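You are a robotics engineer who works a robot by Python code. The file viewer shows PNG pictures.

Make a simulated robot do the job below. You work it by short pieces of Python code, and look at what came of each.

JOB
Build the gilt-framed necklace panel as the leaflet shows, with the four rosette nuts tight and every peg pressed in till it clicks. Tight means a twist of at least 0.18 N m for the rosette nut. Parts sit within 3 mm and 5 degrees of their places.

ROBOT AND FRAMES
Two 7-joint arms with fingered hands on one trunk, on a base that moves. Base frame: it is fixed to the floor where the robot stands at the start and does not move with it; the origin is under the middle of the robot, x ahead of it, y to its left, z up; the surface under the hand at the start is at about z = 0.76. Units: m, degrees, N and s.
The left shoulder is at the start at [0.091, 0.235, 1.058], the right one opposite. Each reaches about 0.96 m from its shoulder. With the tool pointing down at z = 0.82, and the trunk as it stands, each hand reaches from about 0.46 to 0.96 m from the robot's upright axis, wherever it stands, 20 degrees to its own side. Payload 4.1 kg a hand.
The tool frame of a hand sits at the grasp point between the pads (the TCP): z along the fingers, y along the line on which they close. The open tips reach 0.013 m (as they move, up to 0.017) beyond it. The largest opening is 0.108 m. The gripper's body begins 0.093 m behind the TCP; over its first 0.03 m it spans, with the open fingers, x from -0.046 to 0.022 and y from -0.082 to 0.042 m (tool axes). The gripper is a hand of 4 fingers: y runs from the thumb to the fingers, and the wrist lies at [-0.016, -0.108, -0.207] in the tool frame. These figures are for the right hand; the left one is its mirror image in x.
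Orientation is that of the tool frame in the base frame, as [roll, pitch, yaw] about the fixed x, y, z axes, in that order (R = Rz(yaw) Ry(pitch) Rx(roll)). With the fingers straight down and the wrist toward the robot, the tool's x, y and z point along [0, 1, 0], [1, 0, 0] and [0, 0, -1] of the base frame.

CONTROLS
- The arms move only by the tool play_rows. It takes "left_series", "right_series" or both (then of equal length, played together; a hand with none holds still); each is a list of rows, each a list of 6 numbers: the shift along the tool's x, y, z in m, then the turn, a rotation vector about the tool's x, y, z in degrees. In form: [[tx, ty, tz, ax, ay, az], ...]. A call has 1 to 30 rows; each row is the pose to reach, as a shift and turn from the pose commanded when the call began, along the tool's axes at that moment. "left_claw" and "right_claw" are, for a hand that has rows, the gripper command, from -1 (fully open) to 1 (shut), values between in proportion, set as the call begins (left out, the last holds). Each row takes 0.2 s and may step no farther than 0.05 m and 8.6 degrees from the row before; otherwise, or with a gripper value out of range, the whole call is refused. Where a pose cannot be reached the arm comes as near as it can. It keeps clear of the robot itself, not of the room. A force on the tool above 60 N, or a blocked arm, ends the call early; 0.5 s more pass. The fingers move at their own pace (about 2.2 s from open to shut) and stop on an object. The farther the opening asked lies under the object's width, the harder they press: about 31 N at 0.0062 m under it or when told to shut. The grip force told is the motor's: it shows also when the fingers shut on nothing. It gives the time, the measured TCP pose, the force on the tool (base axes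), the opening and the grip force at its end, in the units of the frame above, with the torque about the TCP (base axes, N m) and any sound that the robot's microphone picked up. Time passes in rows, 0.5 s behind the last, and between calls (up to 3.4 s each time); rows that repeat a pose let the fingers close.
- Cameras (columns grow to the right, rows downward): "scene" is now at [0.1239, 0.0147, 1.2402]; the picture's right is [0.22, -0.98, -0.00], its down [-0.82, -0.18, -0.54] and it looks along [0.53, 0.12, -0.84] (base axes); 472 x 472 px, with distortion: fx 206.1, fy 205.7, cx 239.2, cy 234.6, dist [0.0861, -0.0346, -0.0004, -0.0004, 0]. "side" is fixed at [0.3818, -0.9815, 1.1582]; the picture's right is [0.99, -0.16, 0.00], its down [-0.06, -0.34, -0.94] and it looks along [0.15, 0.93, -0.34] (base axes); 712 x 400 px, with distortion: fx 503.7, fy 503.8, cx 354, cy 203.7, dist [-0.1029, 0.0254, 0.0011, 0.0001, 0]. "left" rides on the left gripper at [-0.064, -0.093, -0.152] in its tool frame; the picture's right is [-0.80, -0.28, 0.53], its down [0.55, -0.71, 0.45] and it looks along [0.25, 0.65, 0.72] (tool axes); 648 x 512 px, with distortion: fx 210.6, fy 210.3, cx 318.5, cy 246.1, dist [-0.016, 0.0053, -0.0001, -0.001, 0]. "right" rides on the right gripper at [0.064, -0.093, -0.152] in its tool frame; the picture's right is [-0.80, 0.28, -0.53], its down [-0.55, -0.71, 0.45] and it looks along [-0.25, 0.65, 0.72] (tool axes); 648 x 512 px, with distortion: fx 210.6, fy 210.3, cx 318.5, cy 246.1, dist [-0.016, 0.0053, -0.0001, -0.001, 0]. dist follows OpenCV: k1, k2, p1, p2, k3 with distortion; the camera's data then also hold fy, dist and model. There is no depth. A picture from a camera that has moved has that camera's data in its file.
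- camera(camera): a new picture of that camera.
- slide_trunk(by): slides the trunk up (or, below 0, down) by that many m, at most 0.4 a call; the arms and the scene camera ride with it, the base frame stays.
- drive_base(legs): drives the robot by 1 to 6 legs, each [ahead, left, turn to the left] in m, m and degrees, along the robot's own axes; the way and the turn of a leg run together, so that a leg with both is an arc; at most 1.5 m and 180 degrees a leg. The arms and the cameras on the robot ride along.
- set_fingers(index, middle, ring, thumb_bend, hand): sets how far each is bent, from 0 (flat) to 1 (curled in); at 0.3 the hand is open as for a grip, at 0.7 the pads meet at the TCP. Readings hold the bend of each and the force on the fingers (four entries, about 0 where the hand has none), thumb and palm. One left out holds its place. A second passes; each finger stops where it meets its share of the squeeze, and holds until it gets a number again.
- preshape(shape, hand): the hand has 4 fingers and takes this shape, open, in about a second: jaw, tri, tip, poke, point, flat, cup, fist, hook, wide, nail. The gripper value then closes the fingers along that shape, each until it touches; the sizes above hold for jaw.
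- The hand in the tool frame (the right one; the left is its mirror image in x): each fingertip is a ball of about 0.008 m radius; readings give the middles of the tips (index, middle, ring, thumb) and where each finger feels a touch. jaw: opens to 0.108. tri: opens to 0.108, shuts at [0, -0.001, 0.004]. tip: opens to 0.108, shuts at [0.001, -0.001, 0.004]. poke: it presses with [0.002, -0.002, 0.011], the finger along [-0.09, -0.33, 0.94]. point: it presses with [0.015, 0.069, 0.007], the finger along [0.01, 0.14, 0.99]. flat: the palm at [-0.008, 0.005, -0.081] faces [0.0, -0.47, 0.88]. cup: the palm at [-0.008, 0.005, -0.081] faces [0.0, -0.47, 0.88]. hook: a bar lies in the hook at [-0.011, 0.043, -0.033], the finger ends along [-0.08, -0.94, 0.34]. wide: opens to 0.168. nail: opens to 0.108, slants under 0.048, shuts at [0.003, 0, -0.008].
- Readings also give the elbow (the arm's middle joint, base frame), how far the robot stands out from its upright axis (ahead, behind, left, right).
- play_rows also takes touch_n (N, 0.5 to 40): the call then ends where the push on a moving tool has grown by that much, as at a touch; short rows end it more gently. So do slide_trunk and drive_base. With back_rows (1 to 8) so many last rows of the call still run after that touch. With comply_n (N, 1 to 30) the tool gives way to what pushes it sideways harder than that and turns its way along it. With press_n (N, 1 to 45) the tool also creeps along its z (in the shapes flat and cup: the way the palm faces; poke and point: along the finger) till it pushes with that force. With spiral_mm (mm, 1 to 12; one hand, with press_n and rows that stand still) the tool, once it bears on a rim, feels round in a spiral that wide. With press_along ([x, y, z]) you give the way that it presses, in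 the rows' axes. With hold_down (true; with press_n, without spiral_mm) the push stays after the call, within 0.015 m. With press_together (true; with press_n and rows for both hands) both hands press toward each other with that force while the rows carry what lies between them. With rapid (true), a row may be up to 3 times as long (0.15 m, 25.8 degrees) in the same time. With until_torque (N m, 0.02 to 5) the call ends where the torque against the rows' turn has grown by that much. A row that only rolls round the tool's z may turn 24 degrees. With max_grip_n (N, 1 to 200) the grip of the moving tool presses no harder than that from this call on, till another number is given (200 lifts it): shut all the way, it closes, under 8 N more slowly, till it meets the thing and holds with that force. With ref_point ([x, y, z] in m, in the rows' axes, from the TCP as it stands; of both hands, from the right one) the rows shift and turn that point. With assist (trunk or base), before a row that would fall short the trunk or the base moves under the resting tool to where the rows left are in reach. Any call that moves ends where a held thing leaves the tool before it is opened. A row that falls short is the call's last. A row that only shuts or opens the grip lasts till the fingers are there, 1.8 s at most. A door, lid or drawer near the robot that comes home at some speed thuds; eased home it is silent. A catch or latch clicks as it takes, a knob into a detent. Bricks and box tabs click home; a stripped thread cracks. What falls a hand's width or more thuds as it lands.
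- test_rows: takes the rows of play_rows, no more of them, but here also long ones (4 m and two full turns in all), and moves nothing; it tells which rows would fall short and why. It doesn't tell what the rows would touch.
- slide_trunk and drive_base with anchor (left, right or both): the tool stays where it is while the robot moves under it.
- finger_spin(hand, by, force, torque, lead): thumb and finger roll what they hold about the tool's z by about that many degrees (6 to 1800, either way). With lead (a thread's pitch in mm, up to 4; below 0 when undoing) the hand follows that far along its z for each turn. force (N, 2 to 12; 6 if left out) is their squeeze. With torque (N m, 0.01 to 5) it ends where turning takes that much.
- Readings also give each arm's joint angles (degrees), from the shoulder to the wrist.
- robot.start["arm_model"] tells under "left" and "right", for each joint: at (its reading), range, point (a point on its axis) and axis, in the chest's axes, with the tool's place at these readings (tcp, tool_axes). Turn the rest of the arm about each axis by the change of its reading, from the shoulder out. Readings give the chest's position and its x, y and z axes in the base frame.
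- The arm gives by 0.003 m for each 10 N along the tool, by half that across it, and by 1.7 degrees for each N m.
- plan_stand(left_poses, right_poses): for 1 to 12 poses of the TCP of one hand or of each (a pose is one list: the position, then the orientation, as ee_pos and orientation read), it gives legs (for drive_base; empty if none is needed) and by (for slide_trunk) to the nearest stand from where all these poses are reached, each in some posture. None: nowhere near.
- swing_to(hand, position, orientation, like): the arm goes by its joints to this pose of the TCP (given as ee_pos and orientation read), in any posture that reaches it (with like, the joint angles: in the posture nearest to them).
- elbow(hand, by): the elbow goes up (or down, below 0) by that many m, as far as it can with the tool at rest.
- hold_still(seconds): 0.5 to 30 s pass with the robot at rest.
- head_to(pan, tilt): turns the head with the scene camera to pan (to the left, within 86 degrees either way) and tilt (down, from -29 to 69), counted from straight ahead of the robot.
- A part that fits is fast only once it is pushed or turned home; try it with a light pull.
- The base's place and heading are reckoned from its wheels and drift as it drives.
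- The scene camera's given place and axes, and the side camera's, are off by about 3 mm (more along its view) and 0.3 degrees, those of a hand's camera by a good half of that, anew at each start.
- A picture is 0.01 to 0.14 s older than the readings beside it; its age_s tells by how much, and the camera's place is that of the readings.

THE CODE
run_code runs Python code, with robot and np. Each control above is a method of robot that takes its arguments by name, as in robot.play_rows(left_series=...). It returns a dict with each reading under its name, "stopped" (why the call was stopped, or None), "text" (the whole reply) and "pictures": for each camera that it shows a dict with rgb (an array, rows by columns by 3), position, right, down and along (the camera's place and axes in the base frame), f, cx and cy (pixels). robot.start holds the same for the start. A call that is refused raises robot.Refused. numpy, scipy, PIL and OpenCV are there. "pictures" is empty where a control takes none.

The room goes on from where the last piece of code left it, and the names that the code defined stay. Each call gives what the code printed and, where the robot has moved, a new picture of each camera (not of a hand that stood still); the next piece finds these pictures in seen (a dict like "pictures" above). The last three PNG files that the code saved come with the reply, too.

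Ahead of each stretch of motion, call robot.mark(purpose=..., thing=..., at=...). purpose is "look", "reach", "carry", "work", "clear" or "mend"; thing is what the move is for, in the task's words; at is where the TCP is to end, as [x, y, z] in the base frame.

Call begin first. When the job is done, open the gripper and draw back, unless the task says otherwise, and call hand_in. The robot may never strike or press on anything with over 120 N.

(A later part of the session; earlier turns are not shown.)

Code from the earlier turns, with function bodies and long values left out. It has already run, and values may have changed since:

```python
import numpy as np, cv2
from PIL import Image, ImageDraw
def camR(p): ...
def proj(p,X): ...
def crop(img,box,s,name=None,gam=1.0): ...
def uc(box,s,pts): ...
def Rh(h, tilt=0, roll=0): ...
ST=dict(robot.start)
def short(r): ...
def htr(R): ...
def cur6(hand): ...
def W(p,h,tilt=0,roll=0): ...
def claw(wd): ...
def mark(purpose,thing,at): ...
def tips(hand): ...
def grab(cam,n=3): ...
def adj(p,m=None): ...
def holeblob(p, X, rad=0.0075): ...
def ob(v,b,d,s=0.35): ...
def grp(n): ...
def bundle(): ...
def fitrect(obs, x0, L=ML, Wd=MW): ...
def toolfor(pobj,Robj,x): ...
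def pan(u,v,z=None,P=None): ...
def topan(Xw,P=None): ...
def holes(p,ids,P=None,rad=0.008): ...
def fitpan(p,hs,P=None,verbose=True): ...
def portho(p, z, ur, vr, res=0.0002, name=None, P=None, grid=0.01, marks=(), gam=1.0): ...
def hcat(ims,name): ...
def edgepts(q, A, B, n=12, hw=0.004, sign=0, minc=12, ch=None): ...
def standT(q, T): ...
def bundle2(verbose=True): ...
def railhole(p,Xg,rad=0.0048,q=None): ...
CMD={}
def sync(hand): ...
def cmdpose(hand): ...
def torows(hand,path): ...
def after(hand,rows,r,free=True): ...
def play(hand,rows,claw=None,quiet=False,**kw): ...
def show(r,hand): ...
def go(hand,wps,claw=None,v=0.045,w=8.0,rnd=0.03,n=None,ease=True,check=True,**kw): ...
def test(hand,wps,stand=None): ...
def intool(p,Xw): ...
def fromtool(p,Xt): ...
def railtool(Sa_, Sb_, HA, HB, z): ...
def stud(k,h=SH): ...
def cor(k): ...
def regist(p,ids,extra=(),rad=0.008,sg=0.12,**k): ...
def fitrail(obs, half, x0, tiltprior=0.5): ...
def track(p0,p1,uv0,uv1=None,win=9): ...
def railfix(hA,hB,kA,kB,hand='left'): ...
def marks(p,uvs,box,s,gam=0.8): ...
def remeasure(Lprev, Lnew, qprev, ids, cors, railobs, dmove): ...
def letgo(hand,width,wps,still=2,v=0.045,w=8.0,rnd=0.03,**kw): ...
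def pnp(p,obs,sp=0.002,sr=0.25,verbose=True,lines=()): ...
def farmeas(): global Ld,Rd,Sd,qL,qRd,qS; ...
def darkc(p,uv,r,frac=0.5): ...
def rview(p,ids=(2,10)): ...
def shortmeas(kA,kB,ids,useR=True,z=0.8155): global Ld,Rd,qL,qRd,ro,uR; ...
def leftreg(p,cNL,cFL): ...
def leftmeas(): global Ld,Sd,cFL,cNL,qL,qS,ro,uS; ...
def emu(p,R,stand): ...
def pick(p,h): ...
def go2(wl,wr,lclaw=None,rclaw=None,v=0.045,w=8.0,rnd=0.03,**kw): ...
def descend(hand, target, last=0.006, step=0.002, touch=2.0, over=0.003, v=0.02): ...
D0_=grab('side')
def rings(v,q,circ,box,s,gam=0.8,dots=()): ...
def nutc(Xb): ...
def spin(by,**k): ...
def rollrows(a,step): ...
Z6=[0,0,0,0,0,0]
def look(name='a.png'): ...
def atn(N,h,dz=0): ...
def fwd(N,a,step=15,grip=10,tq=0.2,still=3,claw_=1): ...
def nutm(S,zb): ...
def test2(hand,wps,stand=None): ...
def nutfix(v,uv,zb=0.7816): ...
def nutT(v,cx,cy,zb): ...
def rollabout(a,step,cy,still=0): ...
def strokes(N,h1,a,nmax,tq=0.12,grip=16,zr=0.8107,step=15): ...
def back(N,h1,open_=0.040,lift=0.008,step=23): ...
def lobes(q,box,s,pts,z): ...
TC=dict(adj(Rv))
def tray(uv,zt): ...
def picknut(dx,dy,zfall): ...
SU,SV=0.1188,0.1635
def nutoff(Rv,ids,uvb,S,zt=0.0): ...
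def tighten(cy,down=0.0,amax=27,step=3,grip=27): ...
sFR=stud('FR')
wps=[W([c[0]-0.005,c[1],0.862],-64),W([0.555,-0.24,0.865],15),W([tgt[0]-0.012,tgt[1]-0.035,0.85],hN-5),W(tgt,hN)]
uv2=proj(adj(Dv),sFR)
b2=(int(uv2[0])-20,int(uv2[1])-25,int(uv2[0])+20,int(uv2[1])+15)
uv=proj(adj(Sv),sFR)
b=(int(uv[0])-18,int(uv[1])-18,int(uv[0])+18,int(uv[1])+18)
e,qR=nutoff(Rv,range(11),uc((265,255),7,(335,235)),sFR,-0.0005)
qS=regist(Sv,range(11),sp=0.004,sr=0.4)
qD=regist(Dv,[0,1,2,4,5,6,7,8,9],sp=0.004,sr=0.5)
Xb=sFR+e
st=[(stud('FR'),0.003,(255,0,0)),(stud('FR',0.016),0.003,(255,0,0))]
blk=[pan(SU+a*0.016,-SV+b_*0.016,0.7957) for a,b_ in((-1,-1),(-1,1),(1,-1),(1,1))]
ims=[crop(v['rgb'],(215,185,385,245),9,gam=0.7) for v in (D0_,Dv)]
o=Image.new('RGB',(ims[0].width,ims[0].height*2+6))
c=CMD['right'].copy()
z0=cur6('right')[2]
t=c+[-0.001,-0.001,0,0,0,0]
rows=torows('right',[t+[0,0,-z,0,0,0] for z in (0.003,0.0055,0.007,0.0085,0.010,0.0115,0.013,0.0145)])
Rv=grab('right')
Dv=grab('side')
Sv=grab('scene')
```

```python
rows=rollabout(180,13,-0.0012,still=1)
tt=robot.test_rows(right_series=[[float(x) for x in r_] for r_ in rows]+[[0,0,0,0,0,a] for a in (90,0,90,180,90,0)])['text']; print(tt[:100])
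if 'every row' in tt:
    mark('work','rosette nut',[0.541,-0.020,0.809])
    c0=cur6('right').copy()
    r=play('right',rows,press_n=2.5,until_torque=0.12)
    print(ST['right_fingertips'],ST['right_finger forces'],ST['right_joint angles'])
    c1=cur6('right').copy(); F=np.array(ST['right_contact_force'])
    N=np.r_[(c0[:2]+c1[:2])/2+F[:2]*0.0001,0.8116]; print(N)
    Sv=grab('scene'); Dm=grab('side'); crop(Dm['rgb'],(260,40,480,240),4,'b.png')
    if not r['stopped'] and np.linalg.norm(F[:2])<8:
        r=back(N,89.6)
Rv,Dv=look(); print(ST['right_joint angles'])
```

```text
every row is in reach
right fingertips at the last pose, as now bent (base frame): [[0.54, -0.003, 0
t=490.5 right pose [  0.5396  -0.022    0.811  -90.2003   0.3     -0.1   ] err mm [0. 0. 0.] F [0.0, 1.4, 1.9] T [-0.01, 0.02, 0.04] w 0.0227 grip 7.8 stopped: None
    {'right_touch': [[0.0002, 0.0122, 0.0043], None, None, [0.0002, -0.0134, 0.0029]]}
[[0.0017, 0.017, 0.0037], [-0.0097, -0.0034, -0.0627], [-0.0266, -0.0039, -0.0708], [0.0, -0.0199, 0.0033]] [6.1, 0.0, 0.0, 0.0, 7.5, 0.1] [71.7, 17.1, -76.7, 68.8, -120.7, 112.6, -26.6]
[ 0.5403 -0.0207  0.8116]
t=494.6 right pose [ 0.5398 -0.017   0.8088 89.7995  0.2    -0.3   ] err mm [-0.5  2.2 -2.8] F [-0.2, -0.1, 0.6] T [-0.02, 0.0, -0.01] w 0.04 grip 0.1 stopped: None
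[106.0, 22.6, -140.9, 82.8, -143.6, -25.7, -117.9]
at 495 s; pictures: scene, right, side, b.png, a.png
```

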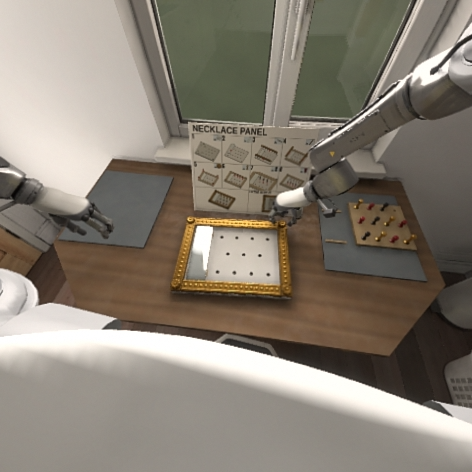

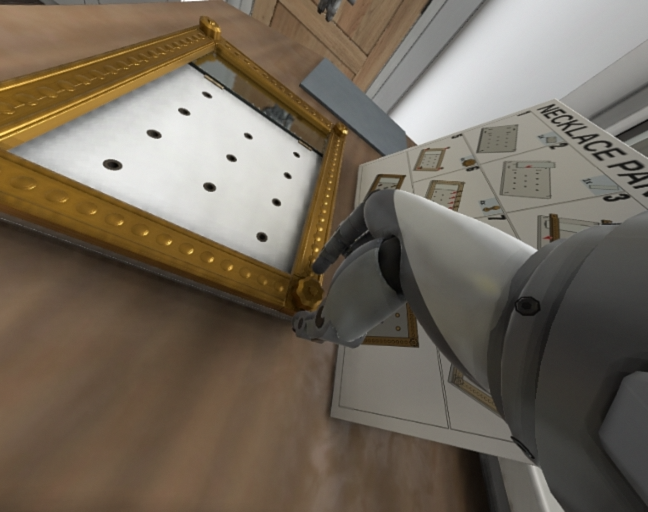

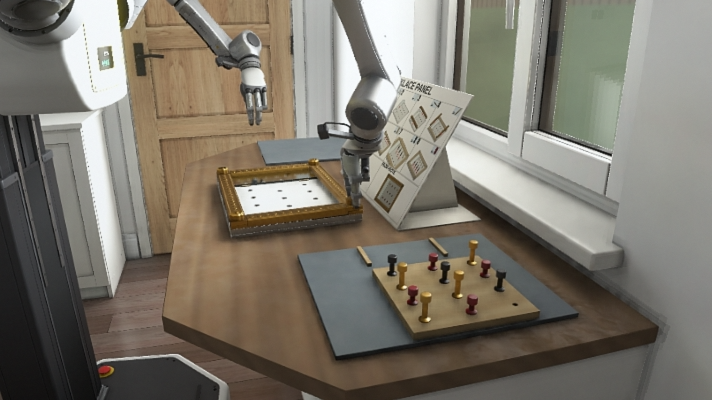

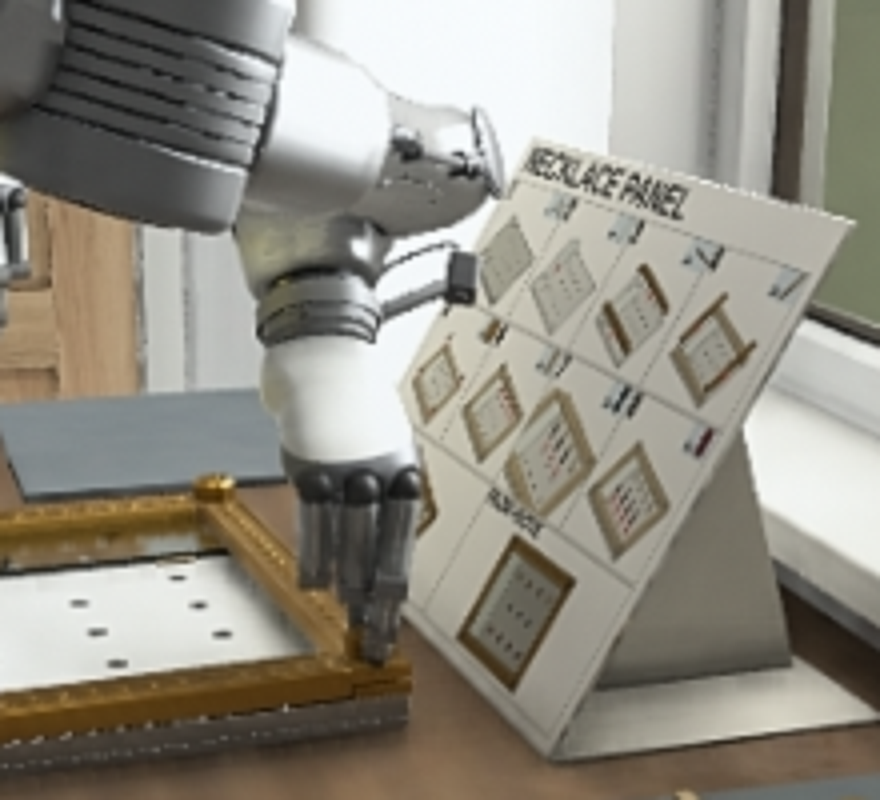

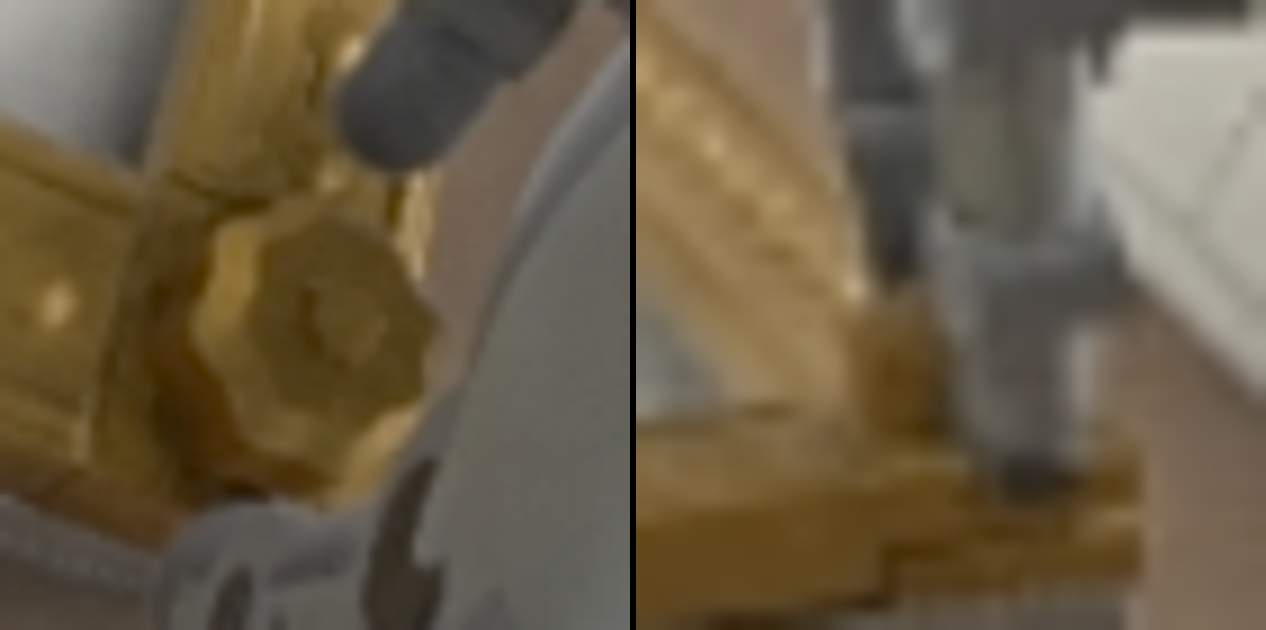

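```python
import io,contextlib
def camtcp(ids=range(11),v=None):
    v=grab('right',2) if v is None else v
    with contextlib.redirect_stdout(io.StringIO()): q=regist(v,ids)
    Rt=camR(q).T@camR(TC); return q['position']-Rt@TC['position'],q
p,_=camtcp(v=Rv); print('true tcp',p,'cmd',CMD['right'][:3],'boss in tool',tray(uc((275,255),9,(352,318)),-0.002)*1e3)
```

```text
true tcp [ 0.5412 -0.0173  0.8095] cmd [ 0.5403 -0.0192  0.8116] boss in tool [-0.4692 -0.7752 -2.    ]
at 495 s; pictures: none, as the robot has not moved
```

```python
def strokes(N,h1,a,nmax,tq=0.12,grip=14,zr=0.8099,step=15,ids=range(11)):
    for k in range(nmax):
        r=back(N,h1)
        F=np.array(ST['right_contact_force'])
        if r['stopped'] or np.linalg.norm(F[:2])>2.5 or F[2]>3.5 or any(t is not None for t in r.get('right_touch',[])): print('back: contact'); return 'back'
        p,_=camtcp(ids); print('    true',np.round(p,4))
        N[2]+=np.clip(0.6*(zr-p[2]),-0.0008,0.0008)
        r=fwd(N,a,tq=tq,grip=grip,step=step)
        if r['stopped']: return 'stop'
        if not 0.0150<ST['right_width']<0.028: print('bad width'); return 'width'
        if abs(ST['right_fingertips'][0][0])>0.004: print('index bent'); return 'index'
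        F=np.array(ST['right_contact_force'])
        if np.linalg.norm(F[:2])>10: print('side force'); return 'force'
        N[:2]+=np.clip(F[:2]*0.0001,-0.001,0.001)
        if ST['right_wrist_torque'][2]>0.1: return 'torque'
    return 'free'
N+=[0.0005,0,0.0004]
r=fwd(N,180,tq=0.1,grip=14)
F=np.array(ST['right_contact_force']); res='first'
if not r['stopped'] and 0.015<ST['right_width']<0.028 and np.linalg.norm(F[:2])<10:
    N[:2]+=np.clip(F[:2]*0.0001,-0.001,0.001)
    res=strokes(N,89.6,180,4,tq=0.1)
    if res=='free': res=strokes(N,89.6,180,1,tq=0.07,step=10,grip=15,zr=0.8097)
print(res,N)
Rv,Dv=look()
```

```text
t=499.3 right pose [  0.5393  -0.0222   0.81   -90.7997  -0.4     -0.1   ] err mm [-1.5 -0.  -2. ] F [-2.7, -1.7, 0.4] T [0.02, 0.01, 0.08] w 0.0215 grip 13.4 stopped: None
    {'right_touch': [[0.0003, 0.01, 0.0041], None, None, [0.0002, -0.016, 0.0029]]}
    tips [0.0005, 0.0146, 0.0038] [-0.0006, -0.0206, 0.0035] [12.5, 0.0, 0.0, 0.1, 12.6, 0.0]
t=503.4 right pose [ 0.5405 -0.0198  0.8105 89.6997  0.1    -0.3   ] err mm [-0.  -0.5 -1.5] F [-0.1, 0.3, -0.9] T [0.04, 0.0, 0.0] w 0.0424 grip 0.1 stopped: None
    true [ 0.5418 -0.0182  0.8099]
t=508.2 right pose [  0.5391  -0.0228   0.8111 -90.6     -0.1     -0.    ] err mm [-1.4 -0.5 -0.9] F [-2.3, 1.0, 0.5] T [0.0, -0.01, 0.04] w 0.0214 grip 14.3 stopped: None
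    {'right_touch': [[0.0002, 0.0109, 0.0036], None, None, [0.0015, -0.015, 0.0031]]}
    tips [0.0008, 0.0158, 0.004] [-0.0011, -0.0218, 0.0023] [11.4, 0.1, 0.0, 0.0, 12.9, 0.1]
t=512.5 right pose [ 0.5417 -0.0204  0.8118 89.4998  0.1    -0.2   ] err mm [ 1.4 -1.2 -0.2] F [-0.3, 1.2, 1.1] T [-0.03, -0.04, -0.01] w 0.0407 grip 0.1 stopped: None
    true [ 0.5419 -0.019   0.8103]
t=517.1 right pose [  0.5389  -0.021    0.8096 -90.5003  -0.3      0.1   ] err mm [-1.4  1.2 -2.2] F [-2.3, 1.6, 1.0] T [0.02, 0.0, 0.05] w 0.0208 grip 14.5 stopped: None
    {'right_touch': [[0.0005, 0.0119, 0.0043], None, None, [-0.0001, -0.0145, 0.0028]]}
    tips [0.0, 0.0158, 0.0035] [-0.001, -0.0196, 0.0026] [11.7, 0.0, 0.0, 0.0, 13.2, 0.1]
t=521.2 right pose [ 0.5405 -0.0195  0.811  89.5998  0.2    -0.1   ] err mm [ 0.4 -0.4 -0.8] F [0.6, 0.1, -0.4] T [-0.02, -0.03, 0.01] w 0.0396 grip 0.1 stopped: None
    true [ 0.5412 -0.0183  0.8099]
t=525.7 right pose [  0.5401  -0.0212   0.8117 -90.5     -0.       0.2   ] err mm [ 0.   0.9 -0. ] F [-2.3, 0.5, -0.7] T [-0.03, 0.0, 0.06] w 0.0202 grip 13.9 stopped: None
    {'right_touch': [[0.0002, 0.0122, 0.0039], None, None, [-0.0007, -0.0137, 0.0029]]}
    tips [0.0002, 0.0162, 0.0037] [-0.0013, -0.0199, 0.0029] [12.2, 0.1, 0.1, 0.0, 13.3, 0.1]
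t=530.0 right pose [ 0.5403 -0.0188  0.8108 89.7997  0.1    -0.4   ] err mm [ 0.4  0.2 -0.9] F [0.3, -0.1, -0.1] T [0.03, -0.01, 0.02] w 0.0404 grip 0.0 stopped: None
    true [ 0.5415 -0.018   0.8096]
t=534.5 right pose [  0.5401  -0.0221   0.8104 -90.7001  -0.1      0.1   ] err mm [ 0.3 -0.1 -1.5] F [-2.3, 0.8, -0.5] T [0.02, 0.0, 0.02] w 0.0215 grip 14.4 stopped: None
    {'right_touch': [[0.0, 0.0108, 0.0039], None, None, [0.0006, -0.0154, 0.0029]]}
    tips [0.0009, 0.0164, 0.003] [-0.0005, -0.0197, 0.0026] [12.5, 0.0, 0.0, 0.1, 13.7, 0.0]
t=538.5 right pose [ 0.5395 -0.0187  0.8109 89.8997  0.2    -0.2   ] err mm [-0.1  0.2 -1. ] F [-0.4, 0.4, -0.2] T [-0.01, 0.0, -0.01] w 0.0405 grip 0.1 stopped: None
    true [ 0.5406 -0.0186  0.8098]
t=544.6 right pose [  0.5398  -0.0214   0.8115 -90.3005  -0.3      0.2   ] err mm [ 0.2  0.5 -0.4] F [-0.8, -1.3, -0.8] T [0.04, 0.0, 0.06] w 0.0208 grip 15.0 stopped: None
    {'right_touch': [[-0.0003, 0.0116, 0.0034], None, None, [0.0001, -0.0138, 0.004]]}
    tips [-0.0007, 0.0164, 0.0034] [-0.0017, -0.0198, 0.0032] [14.1, 0.0, 0.1, 0.1, 13.4, 0.1]
free [ 0.5395 -0.0206  0.8119]
at 545 s; pictures: scene, right, side, a.png
```

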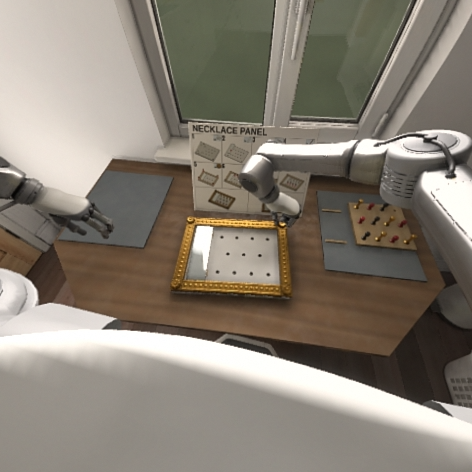

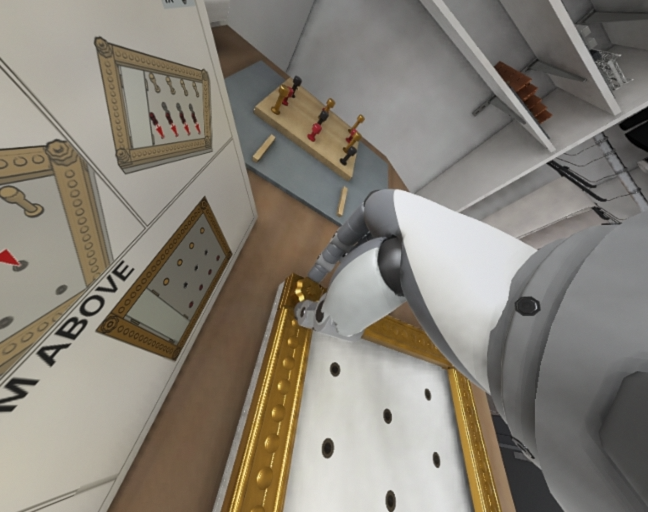

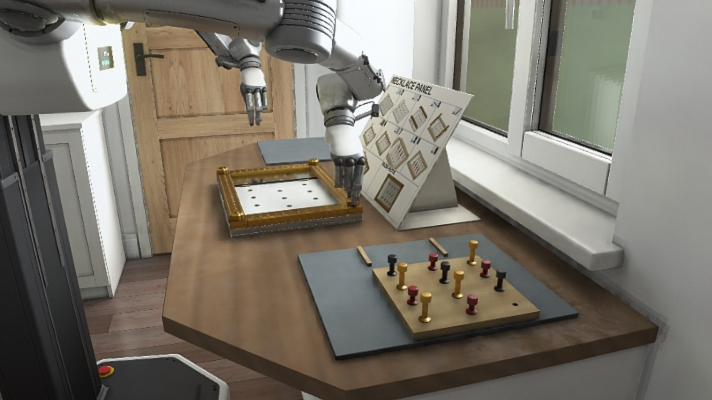

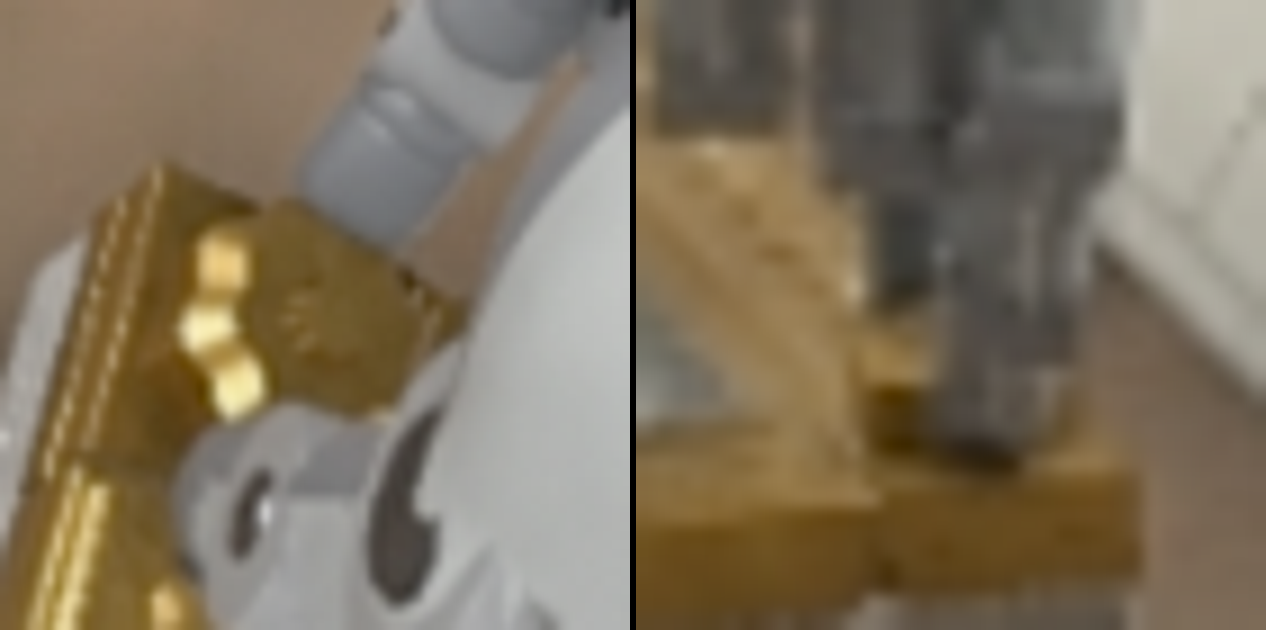

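```python
N[2]-=0.0004; N[0]+=0.0003
res=strokes(N,89.6,180,1,tq=0.07,step=7,grip=15,zr=0.8093)
print(res,N)
Rv,Dv=look(); print(camtcp(v=Rv,ids=[0,1,2,3,4,5,6,7,8,9,10])[0])
```

```text
t=548.7 right pose [ 0.5389 -0.0194  0.8108 89.6993  0.2    -0.4   ] err mm [-0.9 -0.3 -0.7] F [0.1, 1.0, 0.1] T [-0.03, -0.01, -0.02] w 0.0398 grip 0.1 stopped: None
    true [ 0.5408 -0.0188  0.8105]
t=550.9 right pose [ 0.5408 -0.0183  0.8103 83.7983  0.5    -0.4   ] err mm [0. 0. 0.] F [-1.5, 2.0, 0.7] T [0.0, 0.0, 0.14] w 0.0214 grip 14.9 stopped: stopped in row 5 (right hand): the torque grew by the amount asked; the commanded pose is now the measured one
    {'right_touch': [[-0.0002, 0.0126, 0.0041], None, None, [0.0004, -0.0136, 0.0034]]}
    tips [0.0011, 0.0176, 0.0043] [0.0003, -0.0202, 0.0021] [15.1, 0.0, 0.1, 0.1, 13.6, 0.0]
stop [ 0.5398 -0.0206  0.8107]
[ 0.5416 -0.0184  0.8093]
at 551 s; pictures: scene, right, side, a.png
```

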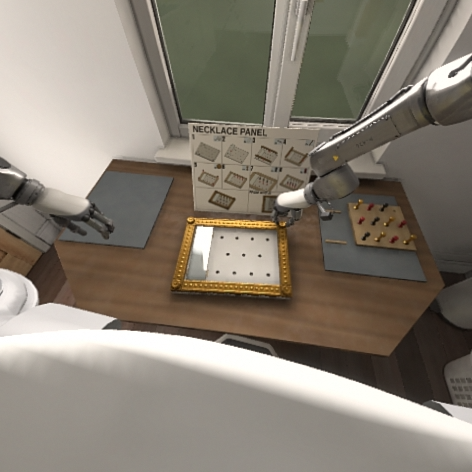

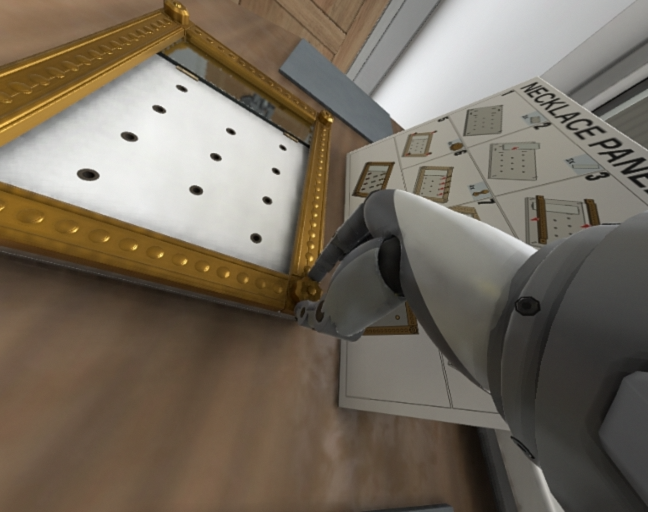

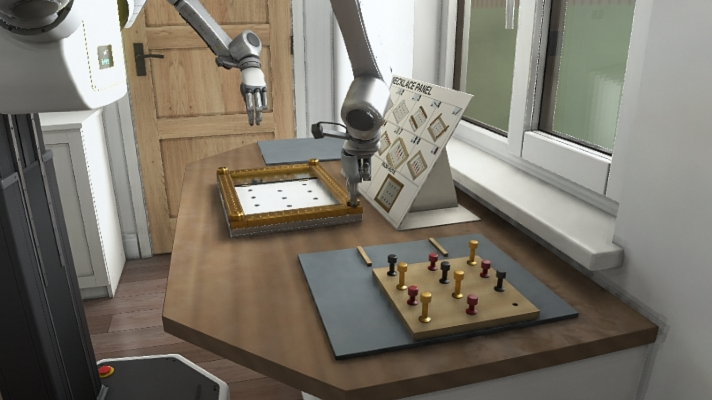

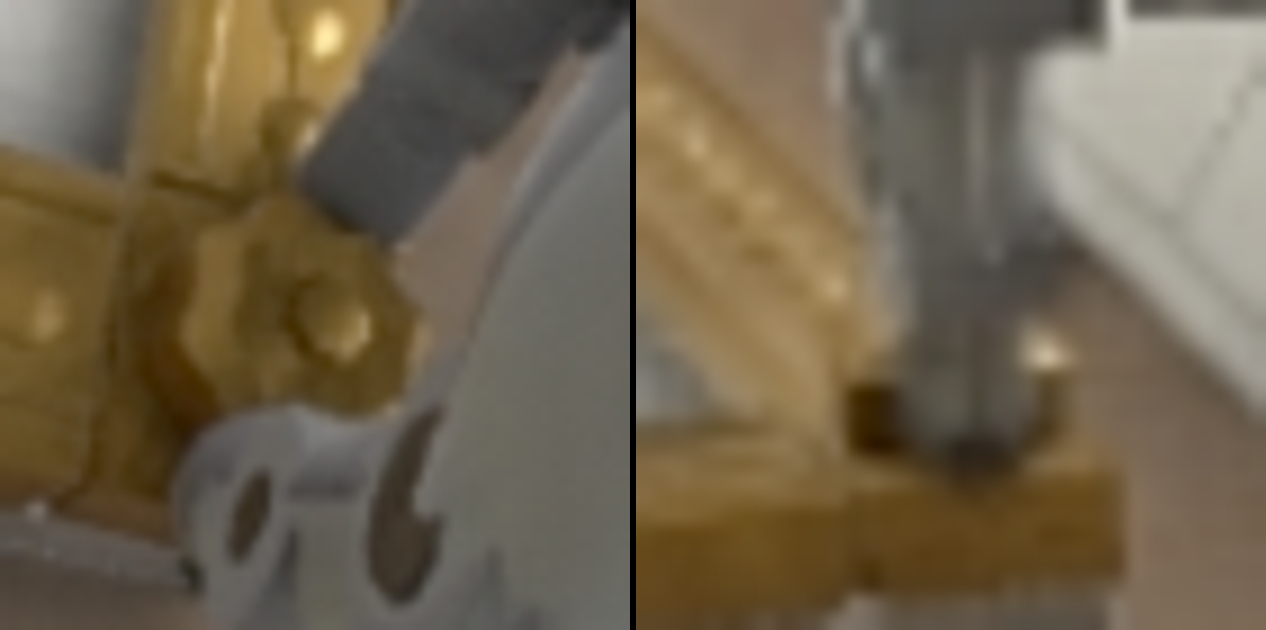

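```python
def tighten2(cy,down,first=10,goal=0.25,nmax=6):
    rw=[[r_[0],r_[1],down,0,0,r_[5]] for r_ in rollabout(first,2.5,cy,still=2)]
    r=play('right',rw,max_grip_n=27,until_torque=0.22); log=[]
    for k in range(nmax):
        T=ST['right_wrist_torque'][2]; log.append(T)
        print('    ',ST['right_fingertips'][0],ST['right_fingertips'][3],ST['right_finger forces'])
        if ST['right_width']<0.015 or abs(ST['right_fingertips'][0][0])>0.004: print('grip!'); break
        if (len(log)>1 and (log[-1]+log[-2])/2>=goal-0.005) or T>=0.30: break
        a=float(np.clip((goal+0.02-T)/0.008,3,10)); rw=rollabout(a,2.5,cy); r=play('right',rw+[rw[-1]])
    return log
print(tighten2(-0.001,0.0009))
Rv,Dv=look()
```

```text
t=552.4 right pose [ 0.5411 -0.0184  0.8102 79.8978  0.5    -0.5   ] err mm [0. 0. 0.] F [-0.9, 0.6, 0.1] T [0.04, -0.04, 0.23] w 0.0189 grip 27.4 stopped: stopped in row 5 (right hand): the torque grew by the amount asked; the commanded pose is now the measured one
    {'right_touch': [[0.0002, 0.0113, 0.0042], None, None, [0.0008, -0.0146, 0.0035]]}
     [0.0016, 0.0153, 0.0038] [0.0003, -0.0202, 0.0021] [26.6, 0.0, 0.0, 0.0, 25.5, 0.1]
t=553.7 right pose [ 0.5411 -0.0185  0.8103 75.3988  0.2    -0.7   ] err mm [-0.1 -0.1  0.1] F [1.3, 1.7, 0.2] T [0.03, 0.03, 0.42] w 0.0189 grip 27.0 stopped: None
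    {'right_touch': [[0.0013, 0.0118, 0.0044], None, None, [0.0012, -0.0146, 0.0028]]}
     [0.0039, 0.0156, 0.0046] [0.0003, -0.0202, 0.0021] [29.3, 0.1, 0.0, 0.0, 27.8, 0.0]
[0.23, 0.42]
at 554 s; pictures: scene, right, side, a.png
```

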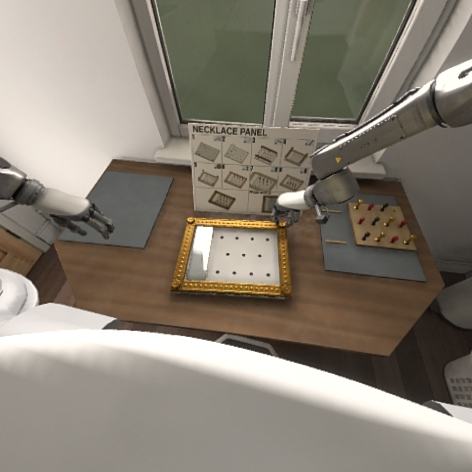

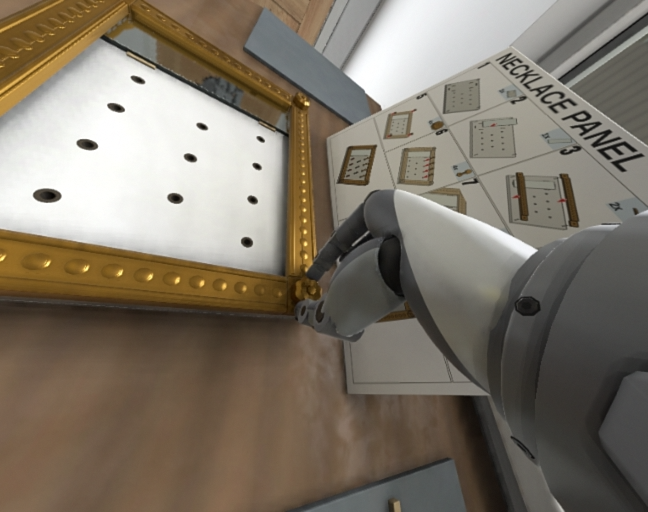

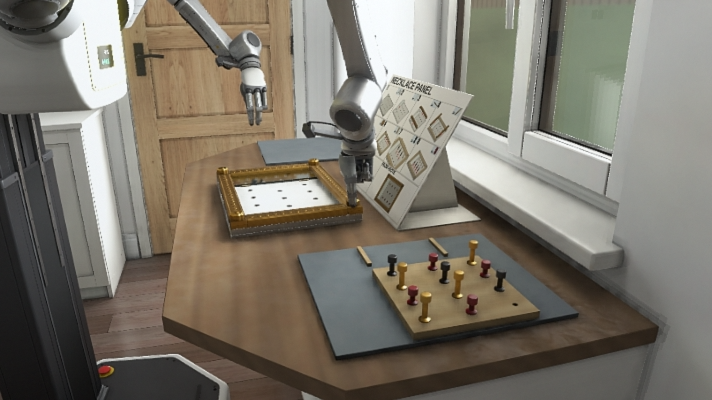

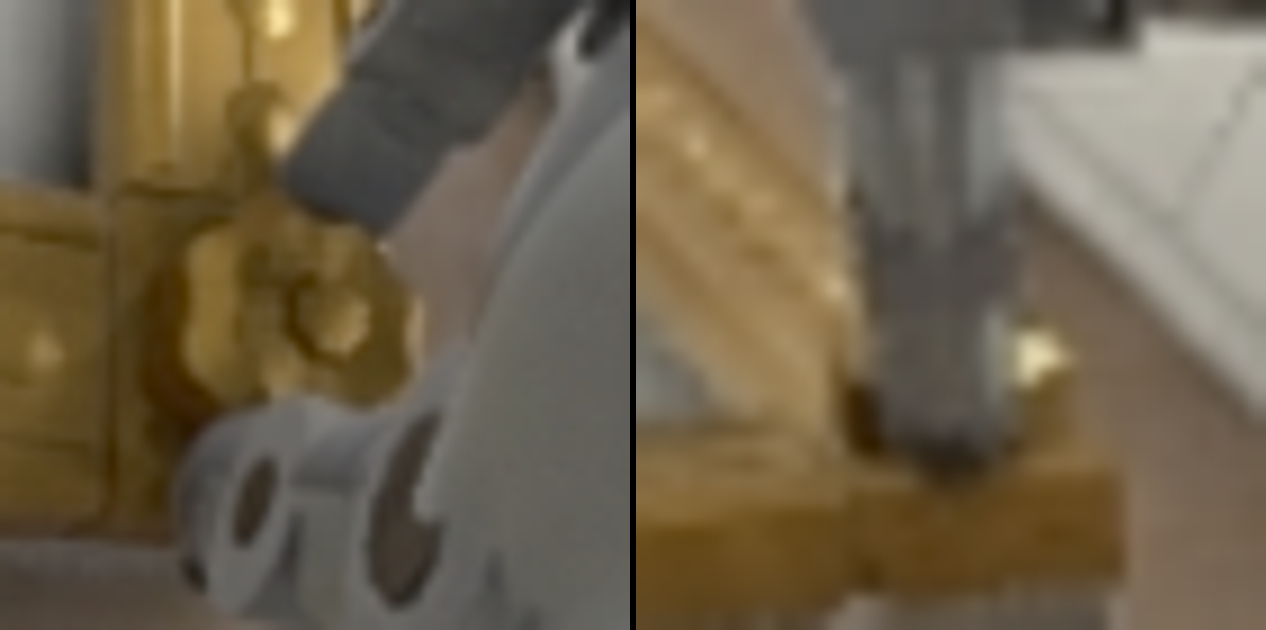

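```python
print(r['text'][-400:])
p,_=camtcp(); Pr=fitpan(Rv,holes(Rv,range(11))); Sv=grab('scene'); Ps=fitpan(Sv,holes(Sv,range(11)))
c=CMD['right'].copy(); S=stud('FL')
print(test2('right',[(c[:3]+[0,0,0.04],75),(S+[0,0,0.04],35),(S+[0,0,0.005],35),(S+[0,0,0.005],10),(stud('NL')+[0,0,0.04],28),(stud('NL')+[0,0,0.005],28),(stud('NL')+[0,0,0.005],0),(stud('NR')+[0,0,0.04],25),(stud('NR')+[0,0,0.005],25),(stud('NR')+[0,0,0.005],-20)]))
mark('clear','rosette nut',[c[0],c[1],0.83])
r=play('right',torows('right',[c,c+[0,0,0.001,0,0,0],c+[0,0,0.006,0,0,0],c+[-0.002,0,0.019,0,0,0]]),claw(0.038),max_grip_n=24)
mark('reach','rosette nut',[S[0],S[1],0.809])
t=atn([S[0],S[1],0.822],35)
r=go('right',[W([c[0]-0.012,c[1]+0.015,0.848],72),W([t[0]-0.005,t[1]-0.015,0.845],37),t],claw(0.036),v=0.048)
Rv,Dv=look(); print(ST['right_fingertips'],ST['right_joint angles'])
```

```text
2.6]
right_elbow: [0.4272, -0.2016, 1.1543]
right joints allow a turn about the tool's z of: [210.0, -230.0]
trunk travel left (down, up): [-0.717, 0.223]
robot x, y, heading: [-0.0415, 0.0206, -0.6]
stands out: [0.674, 0.289, 0.704, 0.31]
chest position: [-0.037, 0.0257, 1.2124]
chest axes: [[0.9999, -0.0103, -0.0034], [0.0103, 0.9999, -0.0023], [0.0034, 0.0022, 1.0]]
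head pan, tilt: [12.7, 56.8]
right [0.3958 0.1257 8.9715] [0, 1, 2, 3, 4, 5, 6, 7, 8, 9, 10] res mm [-0.14 -0.25 -0.22 -0.1  -0.27  0.03 -0.32  0.22  0.11 -0.16  0.02 -0.05 -0.08  0.18  0.16 -0.14  0.26 -0.09  0.27  0.07  0.23  0.3 ]
scene [0.3971 0.1241 8.7991] [0, 1, 2, 3, 4, 5, 6, 7, 8, 9, 10] res mm [-0.46 -0.24 -0.1  -0.47 -0.22  0.34 -0.6   0.27  0.2  -0.23  0.34 -0.26 -0.17  0.09  0.17 -0.38  0.08 -0.1   0.38  0.41  0.37  0.58]
every row is in reach
t=556.0 right pose [ 0.5386 -0.0193  0.8299 74.6986  0.2    -0.8   ] err mm [-0.6 -0.9  0.7] F [-0.4, 0.5, -0.4] T [0.01, 0.0, -0.03] w 0.0384 grip 0.0 stopped: None
t=558.9 right pose [ 0.4956  0.3052  0.8235 34.9     0.      0.1   ] err mm [ 4.8 -0.5  1.5] F [0.4, 0.2, -0.2] T [0.01, 0.02, 0.01] w 0.037 grip 0.0 stopped: None
[[-0.0002, 0.0247, 0.0036], [-0.01, -0.003, -0.0511], [-0.0261, -0.008, -0.0586], [-0.0019, -0.0257, 0.0031]] [101.2, -4.6, -108.4, 65.6, -112.7, 38.5, -102.3]
at 559 s; pictures: scene, right, side, a.png
```

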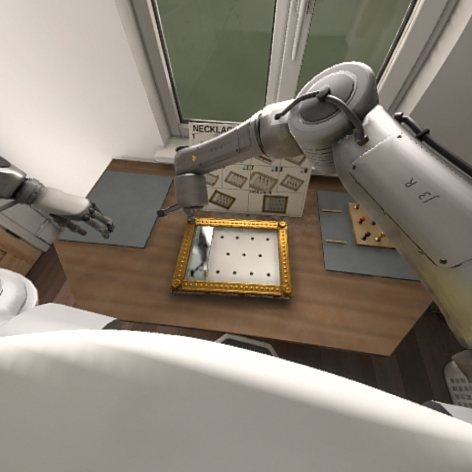

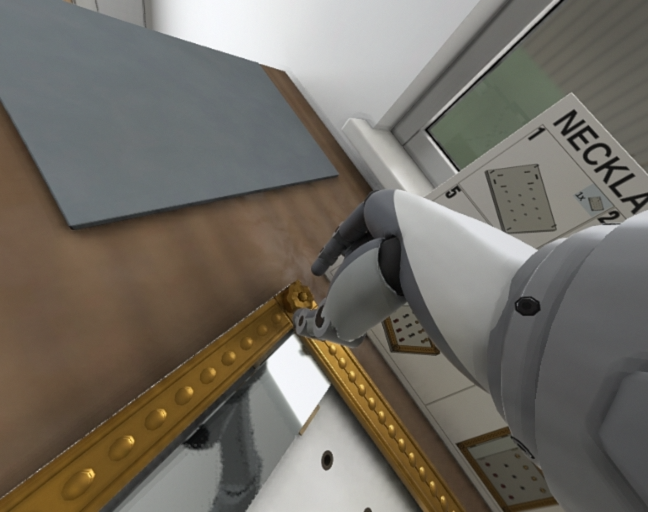

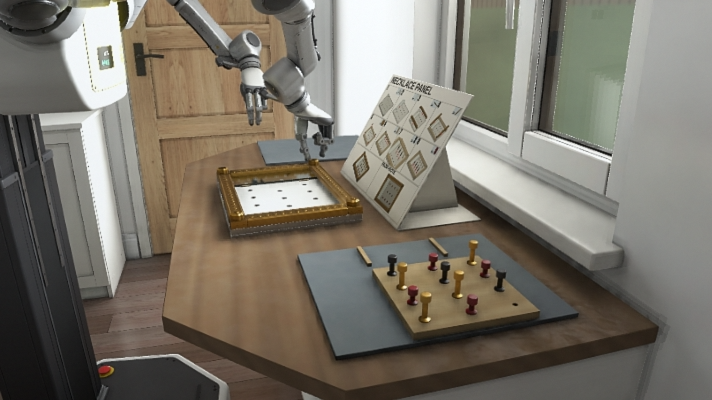

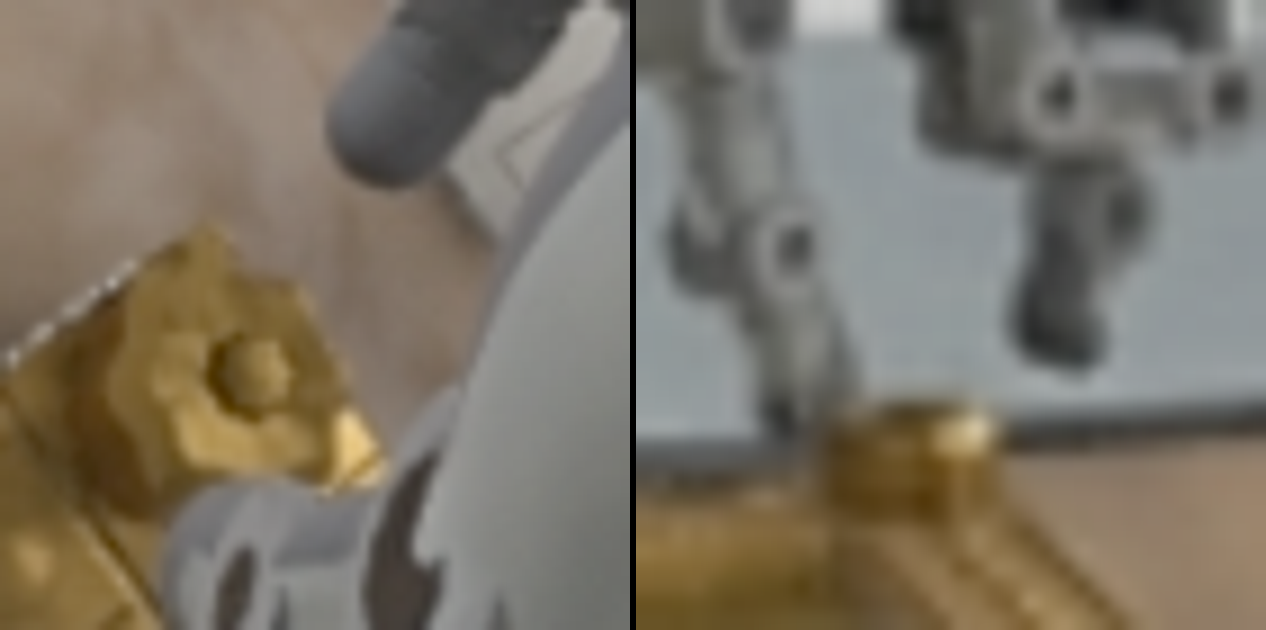

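```python
def hovernut(Rv,uvb,lob,ids,zboss=0.8092):
    p,q=camtcp(ids,Rv)
    nt=tray(uc((275,255),9,uvb),p[2]-zboss)-[0.001,0.00135,0]; print('true tcp',np.round(p,4),'nut in tool',np.round(nt*1e3,1))
    cn,vh=lobes(q,(275,255),9,lob,0.8047); h=cur6('right')[3]; dh=(vh-h+22.5)%45-22.5; print('turn',round(dh,1))
    return p,nt,dh
p,nt,dh=hovernut(Rv,(255,372),[(300,288),(108,385),(135,298),(150,478)],[0])
crop(Rv['rgb'],(275,270,325,320),16,'a.png',gam=0.6)
```

```text
true tcp [0.494  0.306  0.8218] nut in tool [ 0.5 -4.7 12.6]
centre [0.4906 0.3049] lobes [24.7 18.  23.3 13.7] valley heading 42.5 res [-0.2  0.2 -0.1 -0.3]
turn 7.6
at 559 s; pictures: a.png
```

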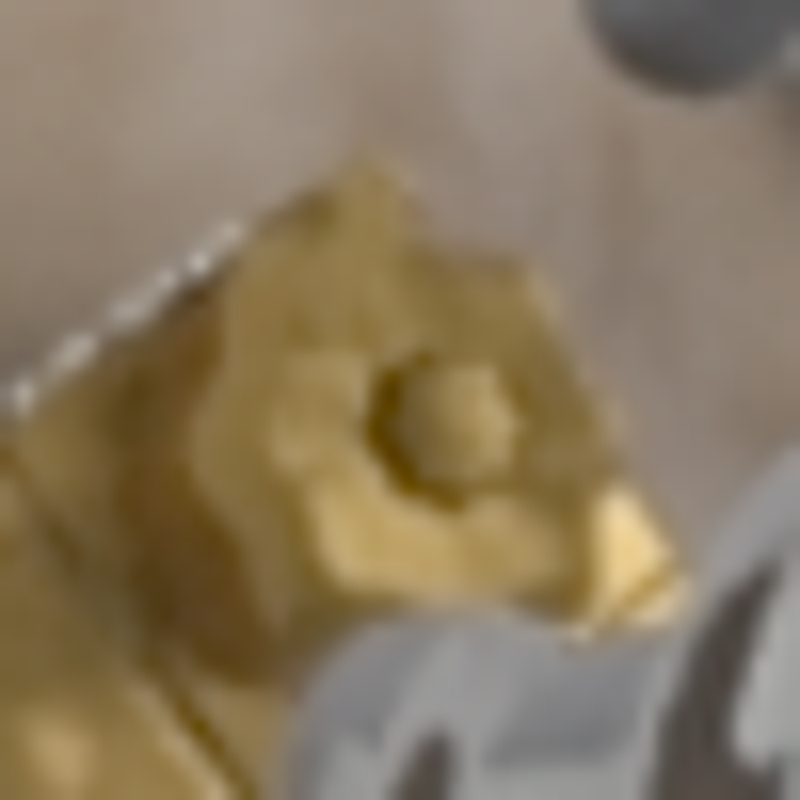

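```python
def regrip(nt,dh,dz):
    c=CMD['right'].copy(); d=Rh(c[3])@np.array([nt[0]+0.0003,nt[1]+0.0015,0]); t=c.copy(); t[:2]+=d[:2]; t[3]+=dh; t[4:]=0
    mid=t.copy(); mid[3]=c[3]+np.clip(dh,-8,8)
    return play('right',torows('right',[mid+[0,0,-dz*0.25,0,0,0],t+[0,0,-dz*0.7,0,0,0],t+[0,0,-dz,0,0,0]]))
def retry(amax=30):
    r=play('right',[Z6]*3,1,max_grip_n=26); print('    ',ST['right_fingertips'][0],ST['right_fingertips'][3],ST['right_finger forces'])
    if not 0.015<ST['right_width']<0.026 or np.linalg.norm(ST['right_contact_force'][:2])>7: return None
    cy=(ST['right_fingertips'][0][1]+ST['right_fingertips'][3][1])/2; h0=cur6('right')[3]
    mark('work','rosette nut',cur6('right'))
    r=play('right',rollabout(amax,2,cy),until_torque=0.23); print('    turned',round(h0-cur6('right')[3],1),ST['right_fingertips'][0],ST['right_fingertips'][3],ST['right_finger forces']); return r
r=regrip(nt,7,0.0132)
Rv=grab('right',2); print(camtcp([0],Rv)[0]); crop(Rv['rgb'],(275,255,345,325),9,'b.png',gam=0.7)
if np.linalg.norm(ST['right_contact_force'])<4: r=retry()
Rv,Dv=look()
```

```text
t=560.6 right pose [ 0.4897  0.3039  0.8096 41.7996 -0.1     0.5   ] err mm [ 1.9 -0.6  0.8] F [-0.2, 0.1, 0.2] T [-0.03, 0.02, 0.03] w 0.037 grip 0.1 stopped: None
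[0.4894 0.3049 0.8073]
t=562.7 right pose [ 0.49    0.3037  0.8094 41.7997 -0.1     0.4   ] err mm [ 2.2 -0.8  0.6] F [1.0, -0.3, -0.2] T [0.0, 0.0, 0.04] w 0.0222 grip 25.9 stopped: None
    {'right_mean force': [0.38, -0.09, -0.01], 'right_touch': [[-0.0006, 0.0131, 0.004], None, None, [0.0006, -0.0136, 0.0019]]}
     [0.0008, 0.0169, 0.0033] [0.0009, -0.0183, 0.0021] [22.6, 0.0, 0.0, 0.1, 22.7, 0.0]
t=564.5 right pose [ 0.4899  0.3035  0.8094 34.9997 -0.1     0.3   ] err mm [0. 0. 0.] F [3.1, 2.3, -0.4] T [0.03, -0.02, 0.25] w 0.0223 grip 26.0 stopped: stopped in row 5 (right hand): the torque grew by the amount asked; the commanded pose is now the measured one
    {'right_touch': [[0.0011, 0.0127, 0.004], None, None, [-0.0003, -0.0133, 0.0021]]}
    turned 6.8 [0.0008, 0.0169, 0.0033] [0.0009, -0.0183, 0.0021] [25.5, 0.0, 0.0, 0.0, 22.0, 0.1]
at 564 s; pictures: scene, right, side, b.png, a.png
```

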